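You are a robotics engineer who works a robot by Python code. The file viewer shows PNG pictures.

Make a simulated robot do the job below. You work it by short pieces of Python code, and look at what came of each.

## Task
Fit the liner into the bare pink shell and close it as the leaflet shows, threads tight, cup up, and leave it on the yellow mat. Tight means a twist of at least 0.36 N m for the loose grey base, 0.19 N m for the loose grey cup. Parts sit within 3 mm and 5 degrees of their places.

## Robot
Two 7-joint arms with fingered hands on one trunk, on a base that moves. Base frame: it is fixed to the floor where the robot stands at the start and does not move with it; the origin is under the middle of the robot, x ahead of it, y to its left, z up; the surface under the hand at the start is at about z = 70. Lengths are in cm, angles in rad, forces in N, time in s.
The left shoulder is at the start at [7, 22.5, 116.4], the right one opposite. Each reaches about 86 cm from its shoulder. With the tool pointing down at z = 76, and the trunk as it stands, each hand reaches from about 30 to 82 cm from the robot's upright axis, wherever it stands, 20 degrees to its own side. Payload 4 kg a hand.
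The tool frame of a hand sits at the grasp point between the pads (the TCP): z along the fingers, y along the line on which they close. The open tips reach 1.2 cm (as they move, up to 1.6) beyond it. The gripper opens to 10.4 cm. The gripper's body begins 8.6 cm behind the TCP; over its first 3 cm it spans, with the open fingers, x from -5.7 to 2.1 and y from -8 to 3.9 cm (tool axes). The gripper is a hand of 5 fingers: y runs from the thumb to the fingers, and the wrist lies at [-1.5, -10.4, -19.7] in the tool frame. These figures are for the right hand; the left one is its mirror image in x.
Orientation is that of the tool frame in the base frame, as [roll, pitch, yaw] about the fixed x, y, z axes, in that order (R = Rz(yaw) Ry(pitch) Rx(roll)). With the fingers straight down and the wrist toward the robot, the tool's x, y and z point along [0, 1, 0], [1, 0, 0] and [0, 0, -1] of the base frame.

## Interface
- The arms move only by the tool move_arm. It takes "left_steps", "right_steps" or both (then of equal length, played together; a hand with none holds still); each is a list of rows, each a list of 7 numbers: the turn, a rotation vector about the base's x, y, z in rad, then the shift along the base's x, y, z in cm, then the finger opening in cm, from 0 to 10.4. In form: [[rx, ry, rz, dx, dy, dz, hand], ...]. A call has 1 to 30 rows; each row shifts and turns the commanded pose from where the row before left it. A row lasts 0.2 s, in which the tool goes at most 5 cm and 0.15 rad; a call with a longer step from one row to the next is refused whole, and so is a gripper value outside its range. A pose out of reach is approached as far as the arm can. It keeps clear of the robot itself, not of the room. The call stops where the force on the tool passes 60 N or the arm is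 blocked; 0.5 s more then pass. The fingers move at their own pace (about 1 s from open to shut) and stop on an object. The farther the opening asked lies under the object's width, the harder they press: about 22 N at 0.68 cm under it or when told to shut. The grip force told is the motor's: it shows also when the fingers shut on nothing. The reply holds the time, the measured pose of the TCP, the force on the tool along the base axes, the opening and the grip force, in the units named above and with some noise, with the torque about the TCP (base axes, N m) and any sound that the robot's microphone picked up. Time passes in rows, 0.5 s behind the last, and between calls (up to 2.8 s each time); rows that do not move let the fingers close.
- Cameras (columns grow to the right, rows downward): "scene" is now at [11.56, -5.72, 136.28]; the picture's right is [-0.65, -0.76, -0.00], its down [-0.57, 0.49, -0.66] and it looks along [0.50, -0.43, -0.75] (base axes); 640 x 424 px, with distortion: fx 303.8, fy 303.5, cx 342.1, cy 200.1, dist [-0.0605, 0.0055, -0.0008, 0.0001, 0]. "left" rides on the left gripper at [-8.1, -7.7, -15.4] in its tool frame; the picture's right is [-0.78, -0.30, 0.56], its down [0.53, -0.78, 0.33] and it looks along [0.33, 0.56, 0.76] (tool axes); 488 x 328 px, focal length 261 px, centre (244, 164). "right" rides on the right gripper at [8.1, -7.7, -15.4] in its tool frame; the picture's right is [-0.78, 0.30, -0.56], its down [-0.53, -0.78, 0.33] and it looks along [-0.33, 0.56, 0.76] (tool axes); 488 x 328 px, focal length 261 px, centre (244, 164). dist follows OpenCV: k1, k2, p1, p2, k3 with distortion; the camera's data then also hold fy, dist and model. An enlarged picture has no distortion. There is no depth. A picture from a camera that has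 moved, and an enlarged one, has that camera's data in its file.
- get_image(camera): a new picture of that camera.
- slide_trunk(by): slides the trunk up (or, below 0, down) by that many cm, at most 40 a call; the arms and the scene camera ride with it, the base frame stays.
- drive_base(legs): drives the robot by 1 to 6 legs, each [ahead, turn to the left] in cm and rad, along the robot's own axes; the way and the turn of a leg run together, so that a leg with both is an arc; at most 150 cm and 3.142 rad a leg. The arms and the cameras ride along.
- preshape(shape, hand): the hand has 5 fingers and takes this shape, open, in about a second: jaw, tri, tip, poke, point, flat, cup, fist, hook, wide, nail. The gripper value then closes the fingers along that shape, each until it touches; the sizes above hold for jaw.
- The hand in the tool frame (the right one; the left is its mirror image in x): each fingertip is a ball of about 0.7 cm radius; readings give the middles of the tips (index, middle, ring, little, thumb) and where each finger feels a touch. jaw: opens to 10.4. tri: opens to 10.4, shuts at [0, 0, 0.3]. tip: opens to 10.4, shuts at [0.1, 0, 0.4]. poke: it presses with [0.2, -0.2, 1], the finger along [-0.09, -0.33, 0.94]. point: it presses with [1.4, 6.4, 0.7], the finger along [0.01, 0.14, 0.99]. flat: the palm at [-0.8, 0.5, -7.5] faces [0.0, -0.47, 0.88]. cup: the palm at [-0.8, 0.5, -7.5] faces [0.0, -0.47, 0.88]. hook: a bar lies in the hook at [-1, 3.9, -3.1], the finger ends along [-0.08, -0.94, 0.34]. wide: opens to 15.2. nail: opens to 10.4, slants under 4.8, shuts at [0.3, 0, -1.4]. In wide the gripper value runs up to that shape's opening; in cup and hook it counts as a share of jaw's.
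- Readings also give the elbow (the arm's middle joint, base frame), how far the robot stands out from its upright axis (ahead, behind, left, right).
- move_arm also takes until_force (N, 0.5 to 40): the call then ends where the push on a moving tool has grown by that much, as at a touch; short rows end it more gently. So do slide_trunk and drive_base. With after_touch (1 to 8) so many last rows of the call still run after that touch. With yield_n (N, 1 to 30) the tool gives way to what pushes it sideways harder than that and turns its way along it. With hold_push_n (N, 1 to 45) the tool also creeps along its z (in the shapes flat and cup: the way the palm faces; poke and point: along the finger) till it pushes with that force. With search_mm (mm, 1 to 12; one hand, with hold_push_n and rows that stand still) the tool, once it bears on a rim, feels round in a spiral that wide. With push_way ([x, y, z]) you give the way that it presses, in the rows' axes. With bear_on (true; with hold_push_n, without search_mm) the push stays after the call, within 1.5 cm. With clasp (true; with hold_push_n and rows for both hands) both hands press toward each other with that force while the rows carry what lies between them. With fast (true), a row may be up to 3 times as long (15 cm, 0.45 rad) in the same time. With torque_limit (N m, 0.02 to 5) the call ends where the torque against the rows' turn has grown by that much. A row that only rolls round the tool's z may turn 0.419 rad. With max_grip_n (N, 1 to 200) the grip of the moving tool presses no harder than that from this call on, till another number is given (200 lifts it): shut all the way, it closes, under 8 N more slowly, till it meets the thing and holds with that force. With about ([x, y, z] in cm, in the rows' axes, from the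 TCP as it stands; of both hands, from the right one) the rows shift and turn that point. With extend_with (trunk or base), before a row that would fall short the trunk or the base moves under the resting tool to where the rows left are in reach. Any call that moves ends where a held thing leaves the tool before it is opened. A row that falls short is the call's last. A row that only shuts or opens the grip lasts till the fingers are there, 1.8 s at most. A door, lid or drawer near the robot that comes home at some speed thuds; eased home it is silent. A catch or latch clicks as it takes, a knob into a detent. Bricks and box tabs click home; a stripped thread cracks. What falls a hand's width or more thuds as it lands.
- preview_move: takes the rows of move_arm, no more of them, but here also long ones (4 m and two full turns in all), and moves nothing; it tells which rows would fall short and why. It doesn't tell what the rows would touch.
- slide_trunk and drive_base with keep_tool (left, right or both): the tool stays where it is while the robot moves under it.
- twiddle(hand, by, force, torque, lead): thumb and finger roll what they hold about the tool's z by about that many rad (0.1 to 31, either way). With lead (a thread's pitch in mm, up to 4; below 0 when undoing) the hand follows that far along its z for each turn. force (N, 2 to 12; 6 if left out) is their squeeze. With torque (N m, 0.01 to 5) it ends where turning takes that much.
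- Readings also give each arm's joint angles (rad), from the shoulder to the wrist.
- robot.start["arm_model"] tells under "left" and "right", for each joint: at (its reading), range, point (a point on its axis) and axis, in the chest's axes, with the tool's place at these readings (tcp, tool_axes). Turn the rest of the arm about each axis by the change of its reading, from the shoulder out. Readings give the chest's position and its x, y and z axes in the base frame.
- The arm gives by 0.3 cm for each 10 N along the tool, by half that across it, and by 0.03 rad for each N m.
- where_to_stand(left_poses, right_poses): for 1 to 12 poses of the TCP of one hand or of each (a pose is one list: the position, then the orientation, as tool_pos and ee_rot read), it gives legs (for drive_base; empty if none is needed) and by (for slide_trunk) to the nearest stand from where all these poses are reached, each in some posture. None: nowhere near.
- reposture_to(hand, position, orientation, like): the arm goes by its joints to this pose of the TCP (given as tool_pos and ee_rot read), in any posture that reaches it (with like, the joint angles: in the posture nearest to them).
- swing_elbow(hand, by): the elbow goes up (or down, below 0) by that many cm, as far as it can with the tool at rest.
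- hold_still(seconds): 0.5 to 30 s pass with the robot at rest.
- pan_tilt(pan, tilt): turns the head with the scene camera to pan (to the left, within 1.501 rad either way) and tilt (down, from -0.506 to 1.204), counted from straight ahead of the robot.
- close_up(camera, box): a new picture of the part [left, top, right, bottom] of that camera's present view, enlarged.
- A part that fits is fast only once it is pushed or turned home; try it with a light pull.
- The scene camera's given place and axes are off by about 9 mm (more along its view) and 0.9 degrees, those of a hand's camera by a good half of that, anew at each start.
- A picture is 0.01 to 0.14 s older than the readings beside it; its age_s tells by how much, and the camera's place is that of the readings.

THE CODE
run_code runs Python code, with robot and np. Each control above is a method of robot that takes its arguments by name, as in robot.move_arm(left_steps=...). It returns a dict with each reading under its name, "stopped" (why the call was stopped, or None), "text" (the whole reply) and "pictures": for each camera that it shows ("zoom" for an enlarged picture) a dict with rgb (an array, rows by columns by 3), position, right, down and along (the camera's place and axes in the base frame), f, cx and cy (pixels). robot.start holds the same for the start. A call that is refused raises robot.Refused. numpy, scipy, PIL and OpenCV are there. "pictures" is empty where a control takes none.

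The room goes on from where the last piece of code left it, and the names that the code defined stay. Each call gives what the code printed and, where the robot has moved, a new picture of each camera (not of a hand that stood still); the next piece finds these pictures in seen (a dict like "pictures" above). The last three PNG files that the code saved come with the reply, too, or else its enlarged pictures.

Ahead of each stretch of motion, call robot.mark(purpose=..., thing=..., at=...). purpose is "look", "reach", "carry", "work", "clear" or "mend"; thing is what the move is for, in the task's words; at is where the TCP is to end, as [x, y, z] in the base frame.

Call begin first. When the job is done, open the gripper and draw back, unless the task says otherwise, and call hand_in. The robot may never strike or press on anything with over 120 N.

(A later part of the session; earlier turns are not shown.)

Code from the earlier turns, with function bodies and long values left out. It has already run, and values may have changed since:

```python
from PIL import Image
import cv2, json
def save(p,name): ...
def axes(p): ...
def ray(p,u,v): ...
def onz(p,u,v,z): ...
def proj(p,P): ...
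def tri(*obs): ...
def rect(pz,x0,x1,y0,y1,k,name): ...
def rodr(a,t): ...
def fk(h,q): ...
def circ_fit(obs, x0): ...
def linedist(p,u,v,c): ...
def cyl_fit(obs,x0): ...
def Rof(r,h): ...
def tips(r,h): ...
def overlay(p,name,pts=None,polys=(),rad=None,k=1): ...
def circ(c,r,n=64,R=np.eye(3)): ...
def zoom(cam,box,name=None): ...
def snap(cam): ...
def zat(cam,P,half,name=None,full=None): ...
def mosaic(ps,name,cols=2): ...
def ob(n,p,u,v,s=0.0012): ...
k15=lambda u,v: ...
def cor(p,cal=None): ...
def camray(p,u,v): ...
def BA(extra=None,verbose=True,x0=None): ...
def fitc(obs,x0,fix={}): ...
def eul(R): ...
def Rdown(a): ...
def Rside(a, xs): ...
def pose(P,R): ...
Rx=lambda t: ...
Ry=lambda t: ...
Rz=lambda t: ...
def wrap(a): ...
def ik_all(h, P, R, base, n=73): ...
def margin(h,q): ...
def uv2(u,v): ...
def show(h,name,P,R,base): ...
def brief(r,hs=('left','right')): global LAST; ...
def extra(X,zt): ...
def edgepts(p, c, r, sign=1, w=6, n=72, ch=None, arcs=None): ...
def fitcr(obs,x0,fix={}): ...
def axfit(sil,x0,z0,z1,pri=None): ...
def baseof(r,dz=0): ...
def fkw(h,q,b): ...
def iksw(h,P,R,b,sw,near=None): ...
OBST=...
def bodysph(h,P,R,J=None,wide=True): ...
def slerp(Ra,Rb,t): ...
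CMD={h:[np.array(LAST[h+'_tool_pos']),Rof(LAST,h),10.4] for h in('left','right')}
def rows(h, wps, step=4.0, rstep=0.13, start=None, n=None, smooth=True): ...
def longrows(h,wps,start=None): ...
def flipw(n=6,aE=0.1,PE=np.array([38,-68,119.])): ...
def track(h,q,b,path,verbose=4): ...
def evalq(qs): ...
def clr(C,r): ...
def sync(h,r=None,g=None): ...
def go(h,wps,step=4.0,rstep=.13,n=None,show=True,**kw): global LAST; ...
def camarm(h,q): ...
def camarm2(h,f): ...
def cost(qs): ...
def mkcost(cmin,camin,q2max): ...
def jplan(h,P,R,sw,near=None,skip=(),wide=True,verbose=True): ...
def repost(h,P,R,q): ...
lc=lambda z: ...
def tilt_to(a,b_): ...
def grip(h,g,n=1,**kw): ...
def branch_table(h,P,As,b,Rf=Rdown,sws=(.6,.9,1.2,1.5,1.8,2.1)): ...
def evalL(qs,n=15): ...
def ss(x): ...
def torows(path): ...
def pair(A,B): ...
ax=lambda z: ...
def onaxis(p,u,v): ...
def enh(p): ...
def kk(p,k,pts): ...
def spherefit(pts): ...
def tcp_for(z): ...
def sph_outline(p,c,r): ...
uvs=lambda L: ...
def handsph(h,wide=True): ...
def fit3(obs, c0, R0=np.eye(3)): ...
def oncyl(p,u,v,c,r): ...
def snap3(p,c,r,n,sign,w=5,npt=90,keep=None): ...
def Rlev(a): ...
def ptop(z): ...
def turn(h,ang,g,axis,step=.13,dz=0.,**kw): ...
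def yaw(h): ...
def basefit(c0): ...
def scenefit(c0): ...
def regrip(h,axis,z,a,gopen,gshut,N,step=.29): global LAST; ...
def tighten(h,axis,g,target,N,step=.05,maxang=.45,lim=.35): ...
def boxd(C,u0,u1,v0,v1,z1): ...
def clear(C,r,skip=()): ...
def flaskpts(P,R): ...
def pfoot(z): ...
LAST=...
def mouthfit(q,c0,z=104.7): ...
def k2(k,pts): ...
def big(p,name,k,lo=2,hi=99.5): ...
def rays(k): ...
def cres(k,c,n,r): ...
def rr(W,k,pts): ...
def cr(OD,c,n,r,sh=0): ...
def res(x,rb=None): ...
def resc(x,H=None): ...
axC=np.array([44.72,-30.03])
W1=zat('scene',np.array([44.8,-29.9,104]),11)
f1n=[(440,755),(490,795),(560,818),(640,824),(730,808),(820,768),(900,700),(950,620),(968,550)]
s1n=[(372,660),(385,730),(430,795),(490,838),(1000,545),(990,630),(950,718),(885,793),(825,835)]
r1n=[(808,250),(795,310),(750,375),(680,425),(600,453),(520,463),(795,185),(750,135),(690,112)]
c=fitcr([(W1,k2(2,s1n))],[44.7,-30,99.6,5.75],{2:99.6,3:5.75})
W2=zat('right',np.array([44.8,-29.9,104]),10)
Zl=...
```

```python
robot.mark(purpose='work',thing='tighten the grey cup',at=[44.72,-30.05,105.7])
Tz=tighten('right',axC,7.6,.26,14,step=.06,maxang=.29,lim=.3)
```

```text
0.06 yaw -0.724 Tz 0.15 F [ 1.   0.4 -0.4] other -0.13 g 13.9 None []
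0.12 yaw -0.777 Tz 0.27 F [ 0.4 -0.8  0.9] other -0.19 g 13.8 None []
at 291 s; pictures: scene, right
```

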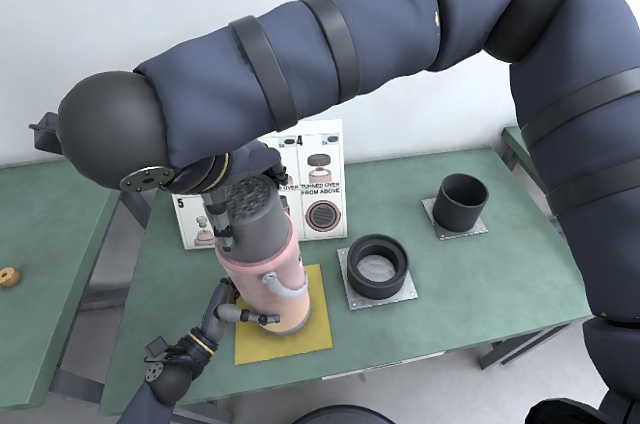

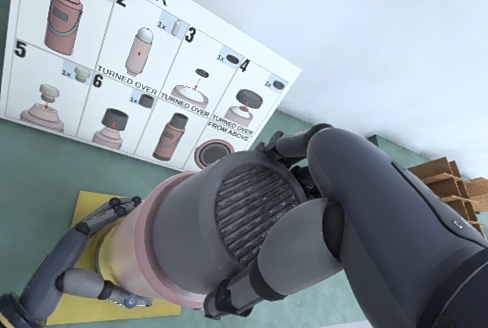

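```python
rs=[robot.get_image(camera='scene') for _ in range(5)]
for r in rs:
    if 'right_wrist_torque' in r: print(r['time'],r['right_wrist_torque'],r['right_wrist_force'],r['left_wrist_torque'],r['left_wrist_force'],r['right_ee_rot'][2])
    else: print(list(r)[:8]);break
W2=zat('right',np.array([44.8,-29.9,104]),10);big(W2,'b.png',2.5)
```

```text
['stopped', 'text', 'taken', 'pictures']
at 291 s; pictures: b.png
```

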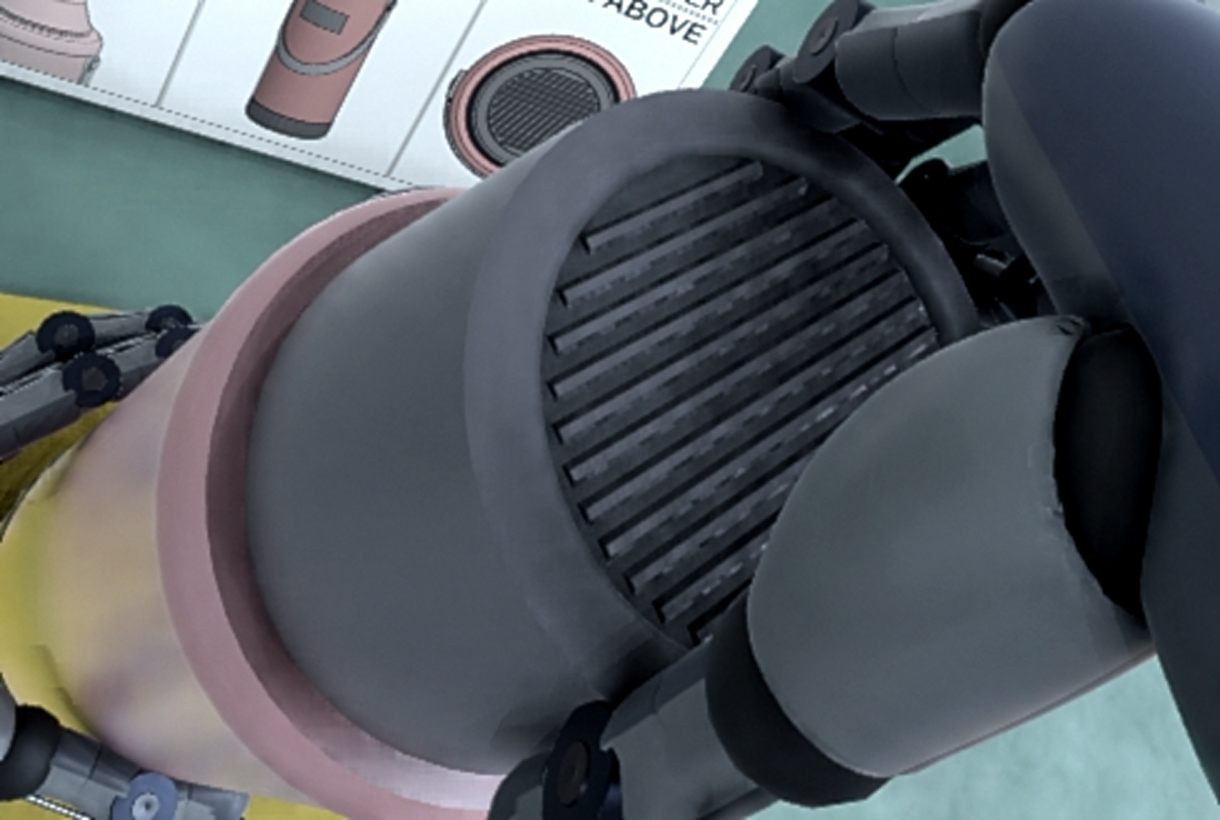

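```python
r=robot.hold_still(seconds=.5);brief(r)
if r['right_wrist_torque'][2]<.26: Tz=tighten('right',axC,7.6,.26,14,step=.03,maxang=.08,lim=.3)
```

```text
> stops so far: 1
left pos [45.38, -29.35, 82.46] rot [1.426, 1.558, -0.373] F [0.3, 0.6, 0.3] T [-0.02, -0.06, -0.23] w 11.11 g 18.3
   q [-0.29, 0.435, -0.326, 1.859, 2.246, -0.379, -0.408] E [18.07, 13.65, 86.8] {'left_mean force': [-0.24, 0.41, 0.67], 'left_shape': 'wide', 'left_fingertips': [[-0.56, 5.9, 0.16], [1.11, 5.82, 0.4], [2.73, 5.73, 0.07], [4.34, 5.81, -2.08], [0.0, -6.87, -0.33]], 'left_touch': [[-0.56, 5.4, 0.39], [1.13, 5.49, 0.49], [2.62, 5.26, 0.32], None, [-0.13, -6.24, -0.54]]}
right pos [44.78, -30.15, 105.87] rot [-3.135, 0.0, 0.796] F [0.3, -1.0, 0.2] T [0.07, 0.13, 0.3] w 9.85 g 14.0
   q [1.997, 0.056, -1.623, 1.923, 1.45, -1.791, 2.194] E [30.45, -54.31, 129.9] {'right_mean force': [0.35, -0.72, 0.53], 'right_shape': 'wide', 'right_fingertips': [[0.62, 5.32, 0.44], [-1.25, 5.03, 0.46], [-2.84, 4.41, 0.04], [-4.19, 4.51, -1.35], [-0.05, -5.64, 0.27]], 'right_touch': [[0.61, 4.57, -1.93], [-0.98, 4.63, 0.52], [-2.51, 3.84, 0.1], None, [0.07, -4.73, -2.05]]}
t 291.1 base [4.56, -19.15, -0.386] chest [4.35, -19.35, 116.24]
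at 291 s; pictures: scene
```

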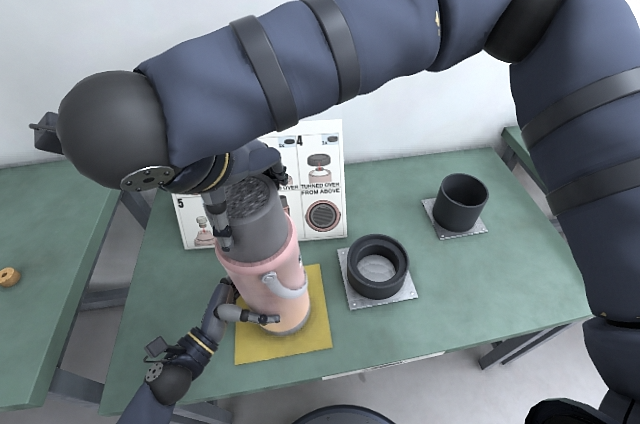

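```python
OBST['flask']=(44.75,-30.05,6.3,70,100);OBST['cuptop']=(44.75,-30.05,4.8,100,108.1)
sync('right');b=baseof(LAST);q=LAST['right_joint angles'];P,R,_=CMD['right']
wpsR=[(P+[0,0,7],R,13),((44,-38,115),Rdown(-.55),13),((42,-53,112),Rdown(-.1),13)]
rw,path=rows('right',wpsR,3.5,.12,start=(P,R,13));Q=track('right',q,b,path,0);print(len(rw))
for k,(qq,w) in enumerate(zip(Q,path)):
    f=fkw('right',qq,b);print(k,np.round(w[0],1),np.round(qq,2),round(np.linalg.norm(f[0]-w[0]),2),clear(*bodysph('right',*f,wide=7.3)),round(camarm2('right',f),1),np.round(f[2][3]))
sync('left');Pl,Rl,_=CMD['left'];print(Pl,Rl)
for wpsL in([(Pl-Rl[:,2]*5+[0,0,2],Rl,15.2),(Pl-Rl[:,2]*12.5+[0,0,10],Rl,15.2)],[(Pl-Rl[:,2]*5+[0,0,3],Rl,15.2),(Pl-Rl[:,2]*11+[0,0,12],Rl,15.2),(Pl-Rl[:,2]*15+[-1,0,19],Rl,15.2)]):
    rw,path=rows('left',wpsL,3,.12,start=(Pl,Rl,15.2));Q=track('left',LAST['left_joint angles'],b,path,0);print(len(rw))
    for k,(qq,w) in enumerate(zip(Q,path)):
        f=fkw('left',qq,b);print(k,np.round(w[0],1),np.round(qq,2),round(np.linalg.norm(f[0]-w[0]),2),clear(*bodysph('left',*f,wide=True)),clear(*bodysph('left',*f,wide=True),skip=('flask',)),round(camarm2('left',f),1),np.round(f[2][3]))
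```

```text
9
0 [ 44.8 -30.2 105.9] [ 2.    0.06 -1.62  1.92  1.45 -1.79  2.19] 0.0 (1.1, 'cuptop') 14.6 [ 30. -54. 130.]
1 [ 44.8 -30.2 109.3] [ 2.05  0.07 -1.57  1.88  1.51 -1.82  2.13] 0.0 (2.2, 'cuptop') 14.6 [ 29. -54. 131.]
2 [ 44.7 -31.1 112. ] [ 2.09  0.1  -1.53  1.86  1.54 -1.85  2.08] 0.0 (4.1, 'cuptop') 14.6 [ 28. -55. 133.]
3 [ 44.5 -33.3 113.7] [ 2.1   0.2  -1.5   1.91  1.53 -1.82  1.95] 0.0 (5.6, 'cuptop') 14.8 [ 27. -58. 133.]
4 [ 44.1 -36.5 114.4] [ 2.09  0.32 -1.48  1.98  1.5  -1.78  1.81] 0.0 (6.6, 'cuptop') 15.0 [ 25. -61. 132.]
5 [ 43.8 -39.8 114.5] [ 2.07  0.46 -1.47  2.04  1.47 -1.73  1.66] 0.0 (7.8, 'cuptop') 15.2 [ 22. -65. 131.]
6 [ 43.3 -43.1 114. ] [ 2.03  0.59 -1.46  2.09  1.44 -1.66  1.49] 0.0 (9.7, 'cuptop') 15.3 [ 19. -68. 129.]
7 [ 42.9 -46.4 113.3] [ 1.99  0.73 -1.45  2.13  1.43 -1.58  1.31] 0.0 (12.3, 'cuptop') 15.2 [ 16. -71. 127.]
8 [ 42.4 -49.7 112.7] [ 1.95  0.85 -1.44  2.14  1.43 -1.5   1.12] 0.0 (15.6, 'cuptop') 15.1 [ 13. -73. 125.]
9 [ 42. -53. 112.] [ 1.91  0.97 -1.43  2.12  1.46 -1.42  0.9 ] 0.0 (18.4, 'cuptop') 14.8 [ 10. -74. 123.]
[ 45.38 -29.35  82.46] [[ 0.01  0.97 -0.23]
 [-0.   -0.23 -0.97]
 [-1.    0.01  0.  ]]
6
0 [ 45.4 -29.4  82.5] [-0.29  0.44 -0.33  1.86  2.24 -0.37 -0.4 ] 0.0 (0.2, 'flask') (1.7, 'cuptop') 13.0 [18. 14. 87.]
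1 [ 46.  -26.9  83.5] [-0.32  0.49 -0.27  1.9   2.28 -0.4  -0.38] 0.0 (1.7, 'flask') (3.2, 'cuptop') 13.0 [18. 16. 88.]
2 [ 46.5 -24.6  84.8] [-0.36  0.55 -0.22  1.94  2.31 -0.41 -0.35] 0.0 (3.0, 'flask') (4.5, 'cuptop') 13.0 [18. 17. 89.]
3 [ 46.9 -22.6  86.5] [-0.39  0.6  -0.16  1.99  2.33 -0.42 -0.32] 0.0 (4.4, 'flask') (5.9, 'cuptop') 13.0 [18. 19. 90.]
4 [ 47.4 -20.8  88.5] [-0.43  0.66 -0.1   2.04  2.36 -0.42 -0.28] 0.0 (5.0, 'ltable') (5.0, 'ltable') 13.1 [19. 21. 92.]
5 [ 47.8 -19.   90.5] [-0.48  0.72 -0.03  2.08  2.4  -0.42 -0.25] 0.0 (4.1, 'ltable') (4.1, 'ltable') 13.1 [19. 22. 93.]
6 [ 48.2 -17.2  92.4] [-0.53  0.77  0.05  2.12  2.43 -0.44 -0.21] 0.0 (3.5, 'ltable') (3.5, 'ltable') 13.2 [19. 24. 95.]
9
0 [ 45.4 -29.4  82.5] [-0.29  0.44 -0.33  1.86  2.24 -0.37 -0.4 ] 0.0 (0.2, 'flask') (1.7, 'cuptop') 13.0 [18. 14. 87.]
1 [ 45.9 -27.1  83.9] [-0.32  0.5  -0.28  1.91  2.27 -0.38 -0.37] 0.0 (1.6, 'flask') (3.1, 'cuptop') 13.0 [18. 16. 88.]
2 [ 46.4 -25.   85.5] [-0.35  0.56 -0.23  1.97  2.3  -0.38 -0.33] 0.0 (2.7, 'flask') (4.2, 'cuptop') 13.1 [19. 18. 89.]
3 [ 46.8 -23.2  87.5] [-0.38  0.62 -0.19  2.02  2.32 -0.37 -0.29] 0.0 (4.0, 'flask') (5.5, 'cuptop') 13.1 [19. 20. 90.]
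4 [ 47.2 -21.7  89.7] [-0.42  0.69 -0.14  2.08  2.35 -0.36 -0.25] 0.0 (5.1, 'flask') (5.7, 'ltable') 13.2 [19. 21. 92.]
5 [ 47.5 -20.2  92. ] [-0.45  0.76 -0.07  2.14  2.38 -0.34 -0.2 ] 0.0 (5.5, 'ltable') (5.5, 'ltable') 13.3 [20. 23. 94.]
6 [ 47.7 -18.8  94.3] [-0.5   0.81  0.01  2.19  2.41 -0.34 -0.16] 0.0 (6.0, 'ltable') (6.0, 'ltable') 13.4 [20. 25. 95.]
7 [ 47.8 -17.4  96.7] [-0.56  0.87  0.1   2.24  2.45 -0.33 -0.12] 0.0 (6.9, 'ltable') (6.9, 'ltable') 13.4 [20. 26. 97.]
8 [ 47.8 -16.1  99. ] [-0.64  0.91  0.22  2.28  2.48 -0.33 -0.07] 0.0 (8.4, 'ltable') (8.4, 'ltable') 13.5 [20. 27. 99.]
9 [ 47.8 -14.7 101.4] [-0.72  0.94  0.35  2.32  2.52 -0.35 -0.03] 0.0 (10.2, 'ltable') (10.2, 'ltable') 13.6 [ 19.  28. 101.]
at 291 s; pictures: none, as the robot has not moved
```

```python
robot.mark(purpose='clear',thing='grey cup',at=[42.,-53.,112.])
r=go('right',[(P,R,13)],n=1,show=False);print(r['right_width'],r['right_grasp_force'],r.get('right_touch'))
r=go('right',wpsR,3.5,.12)
S=snap('scene');W1=zat('scene',np.array([44.8,-29.9,104]),11,full=S);big(W1,'a.png',2)
Rr=snap('right');print(proj(Rr,np.array([44.8,-30,102])))
try:
    W2=zat('right',np.array([44.8,-30,102]),10,full=Rr);big(W2,'b.png',2.5)
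except Exception as e:print(e)
```

```text
12.92 0.0 None
  > right joints allow a turn about the tool's z of: [2.618, -3.491]
  > stops so far: 1
right pos [41.75, -52.91, 111.87] rot [-3.141, -0.006, 1.457] F [0.4, 0.0, -0.6] T [0.0, 0.04, 0.01] w 12.97 g 0.1
   q [2.016, 0.981, -1.555, 2.142, 1.482, -1.358, 0.935] E [8.89, -74.05, 124.74] {'right_shape': 'wide', 'right_fingertips': [[0.69, 7.16, -0.42], [-1.06, 7.09, -0.47], [-2.81, 7.28, -0.86], [-4.18, 6.53, -2.53], [0.04, -7.2, -0.61]], "right joints allow a turn about the tool's z of": [2.618, -3.491]}
t 295.1 base [4.56, -19.15, -0.386] chest [4.38, -19.29, 116.25]
[[-79.05  83.77]]
at 295 s; pictures: scene, right, a.png, b.png
```

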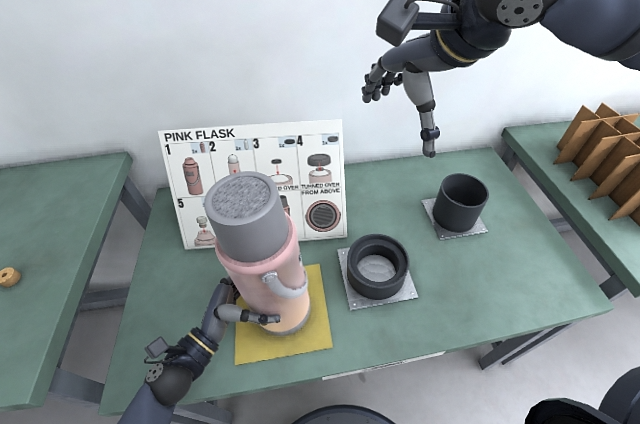

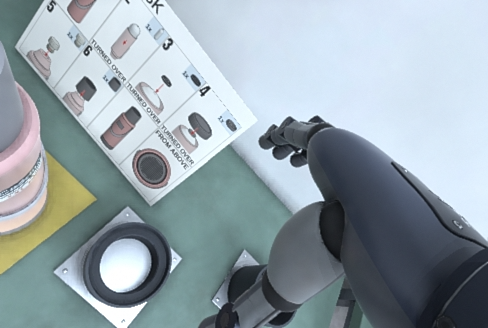

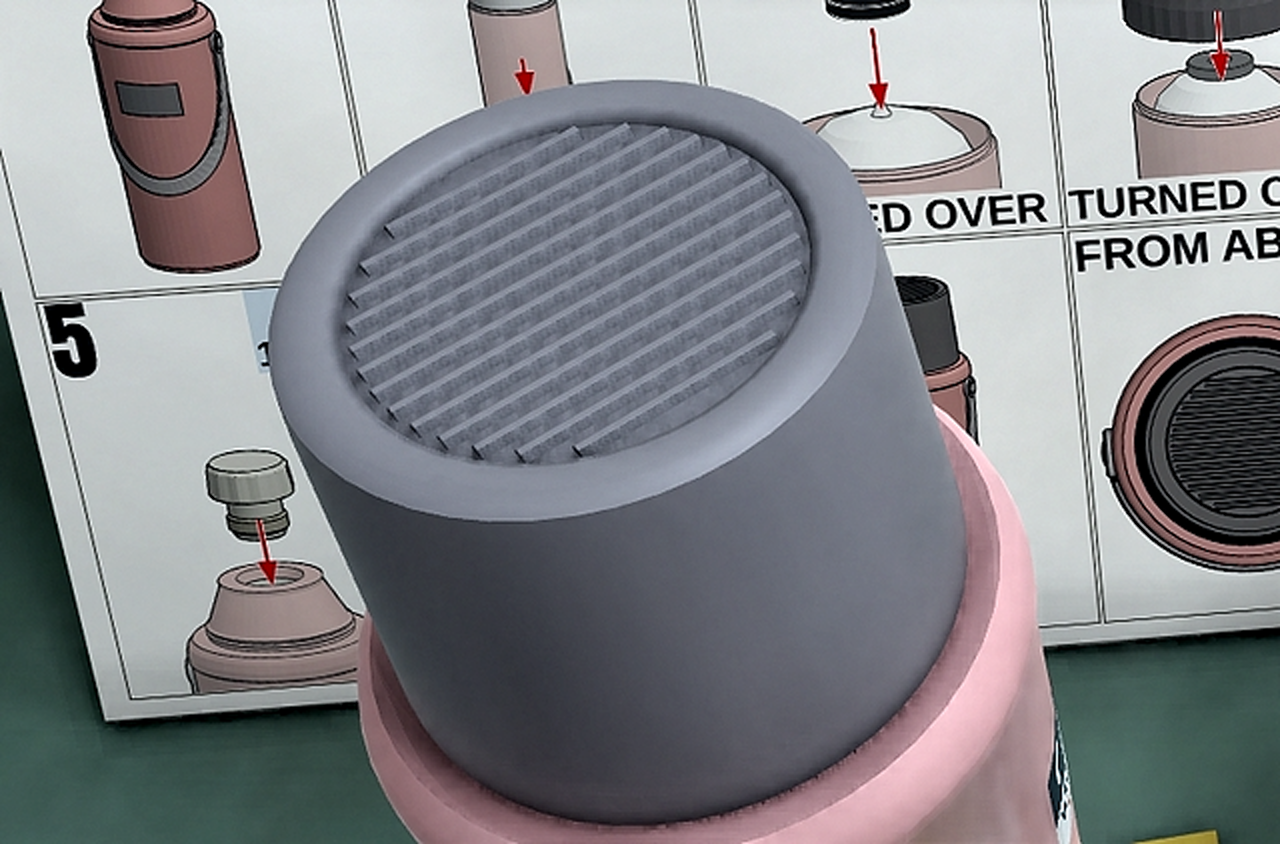

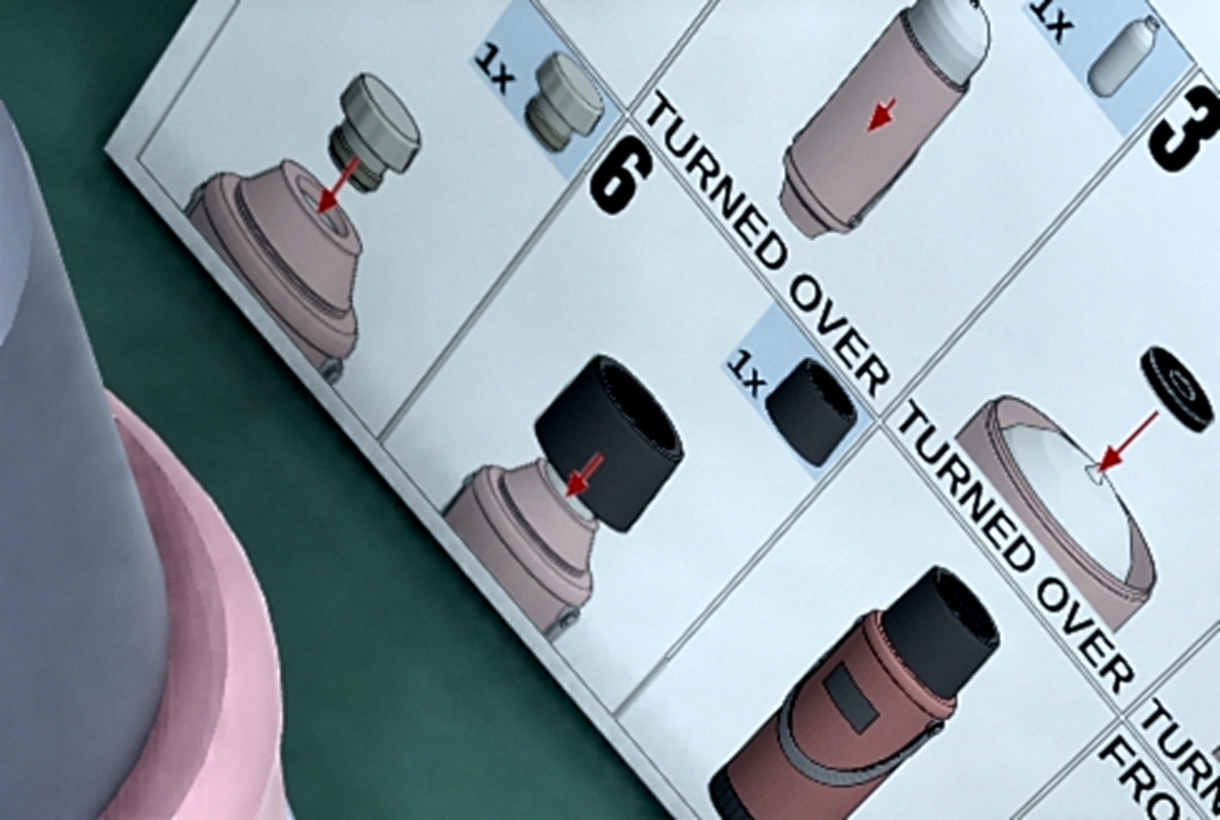

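```python
sync('left');Pl,Rl,_=CMD['left']
wpsL=[(Pl-Rl[:,2]*5+[0,0,3],Rl,15.2),(Pl-Rl[:,2]*11+[0,0,12],Rl,15.2),(Pl-Rl[:,2]*15+[-1,0,19],Rl,15.2)]
robot.mark(purpose='clear',thing='pink flask',at=[float(v) for v in wpsL[-1][0]])
r=go('left',[(Pl,Rl,15.2)],n=1,show=False);print(r['left_width'],r['left_grasp_force'],r.get('left_touch'),r['left_wrist_force'])
r=go('left',wpsL,3,.12)
L1=snap('left');print(proj(L1,np.array([44.8,-30,102])))
W2=zat('left',np.array([44.8,-30,102]),11,full=L1);big(W2,'b.png',2.5)
S=snap('scene');Zf=zat('scene',np.array([45,-29.9,90]),27,full=S);overlay(cor(Zf),'a.png',polys=[circ([44.75,-30.05,70.3],5.8),circ([44.75,-30.05,107.85],4.7)],k=2)
```

```text
15.2 0.1 None [0.7, -0.8, 0.4]
  > left joints allow a turn about the tool's z of: [3.491, -0.349]
  > stops so far: 1
left pos [47.57, -14.69, 101.2] rot [1.696, 1.562, -0.096] F [0.1, 1.3, -0.2] T [0.0, 0.04, 0.0] w 15.2 g 0.0
   q [-0.721, 0.915, 0.358, 2.332, 2.443, -0.356, 0.031] E [18.63, 27.79, 100.27] {'left_shape': 'wide', 'left_fingertips': [[-0.53, 8.29, -1.38], [1.07, 8.33, -1.29], [2.72, 8.31, -1.67], [4.59, 7.81, -3.76], [0.08, -8.48, -1.56]], "left joints allow a turn about the tool's z of": [3.491, -0.349]}
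t 298.8 base [4.56, -19.15, -0.386] chest [4.36, -19.36, 116.3]
[[321.21 230.38]]
at 299 s; pictures: scene, left, b.png, a.png
```

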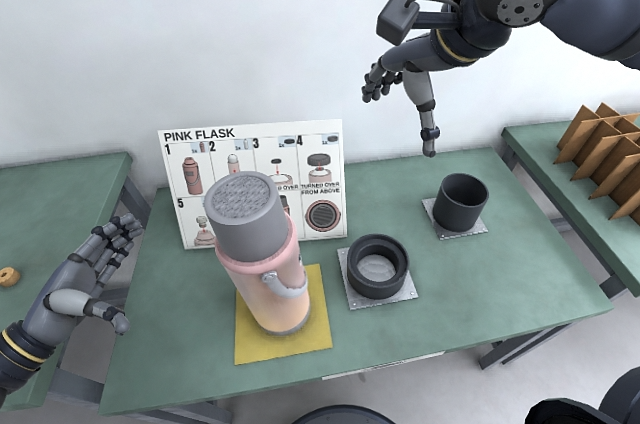

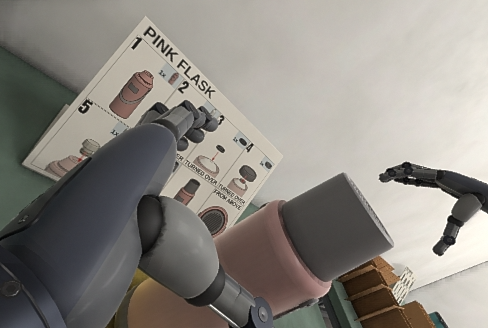

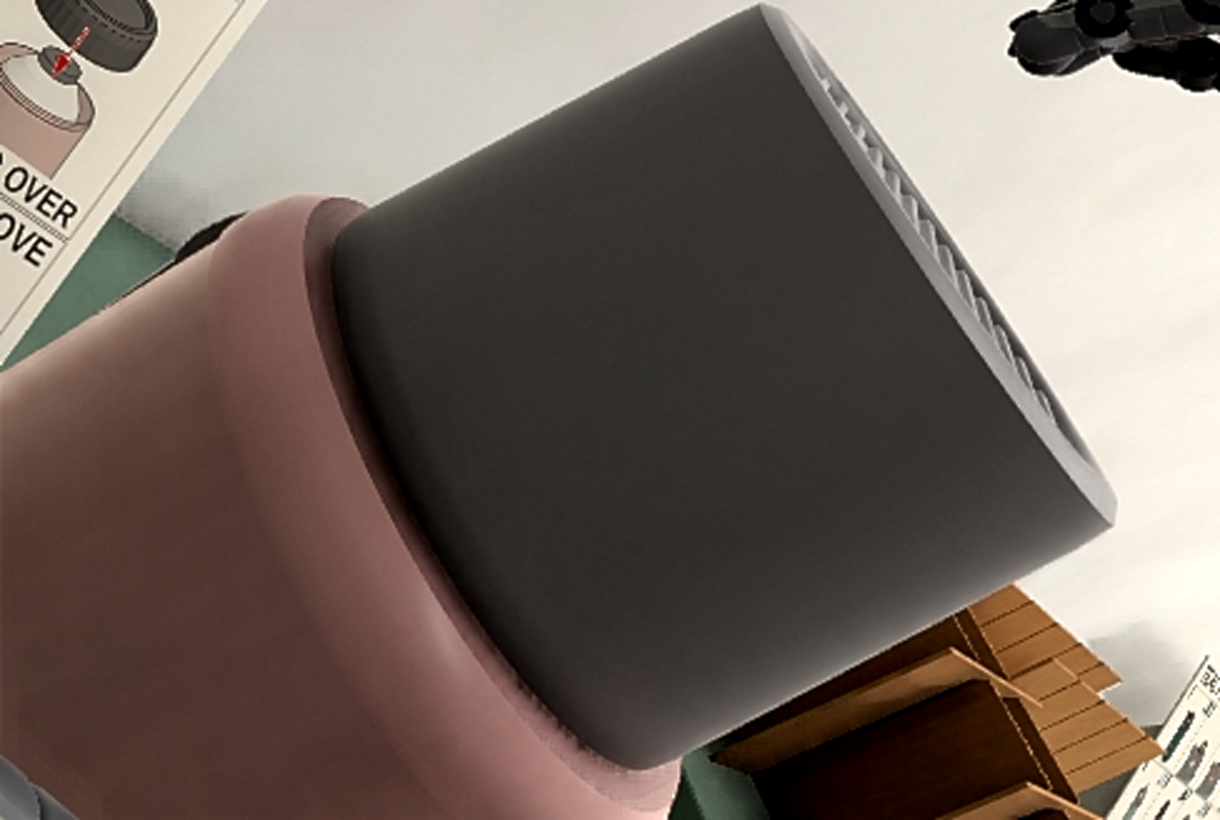

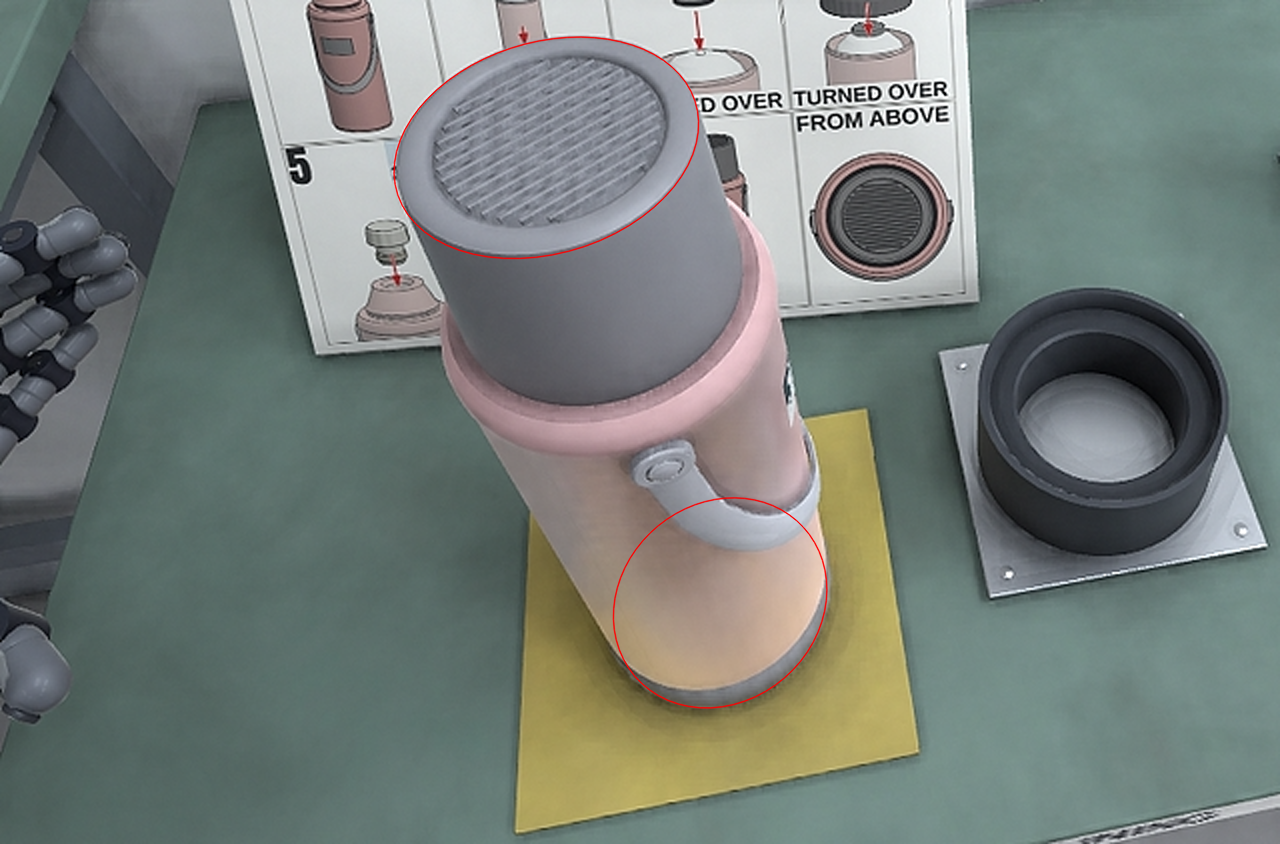

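```python
Za=zat('left',np.array([39.7,-29.6,100]),3.2,full=L1);im=(255*np.clip(Za['rgb']/200.,0,1)**.6).astype(np.uint8);Image.fromarray(cv2.resize(im,None,fx=2,fy=2,interpolation=cv2.INTER_CUBIC)).save('a.png')
Zb=zat('left',np.array([49.7,-29.2,100]),3.2,full=L1);im=(255*np.clip(Zb['rgb']/200.,0,1)**.6).astype(np.uint8);Image.fromarray(cv2.resize(im,None,fx=2,fy=2,interpolation=cv2.INTER_CUBIC)).save('b.png')
```

```text
at 299 s; pictures: a.png, b.png
```

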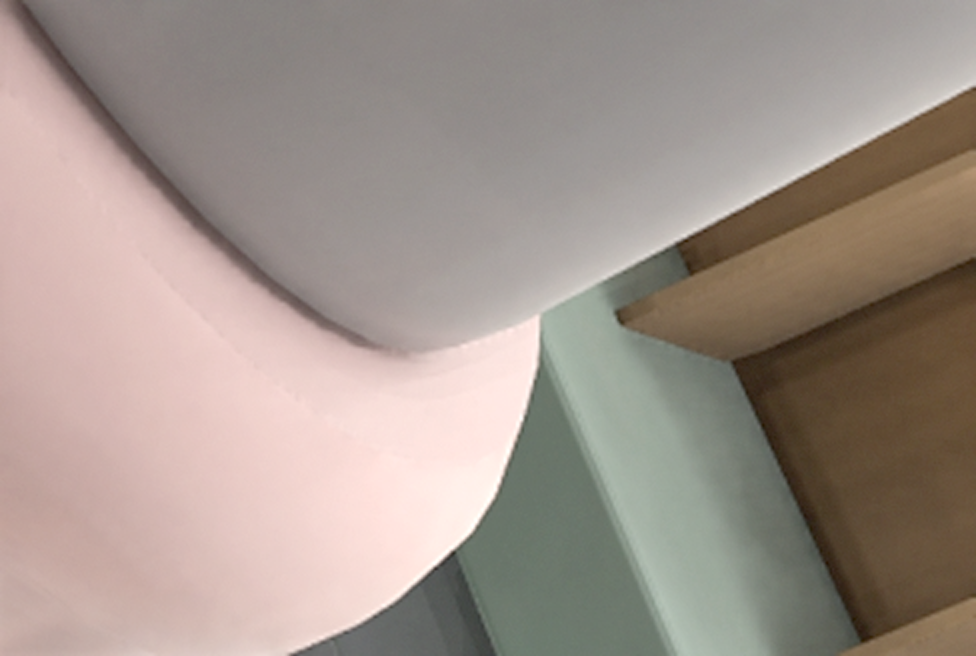

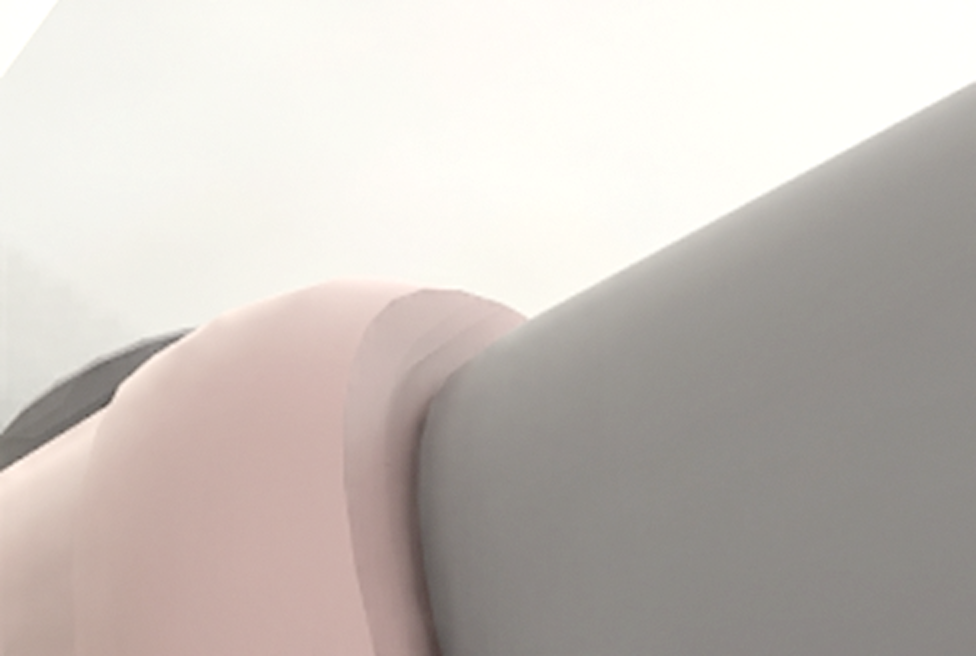

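Request:
hand_in()

```text
Handed in.
```

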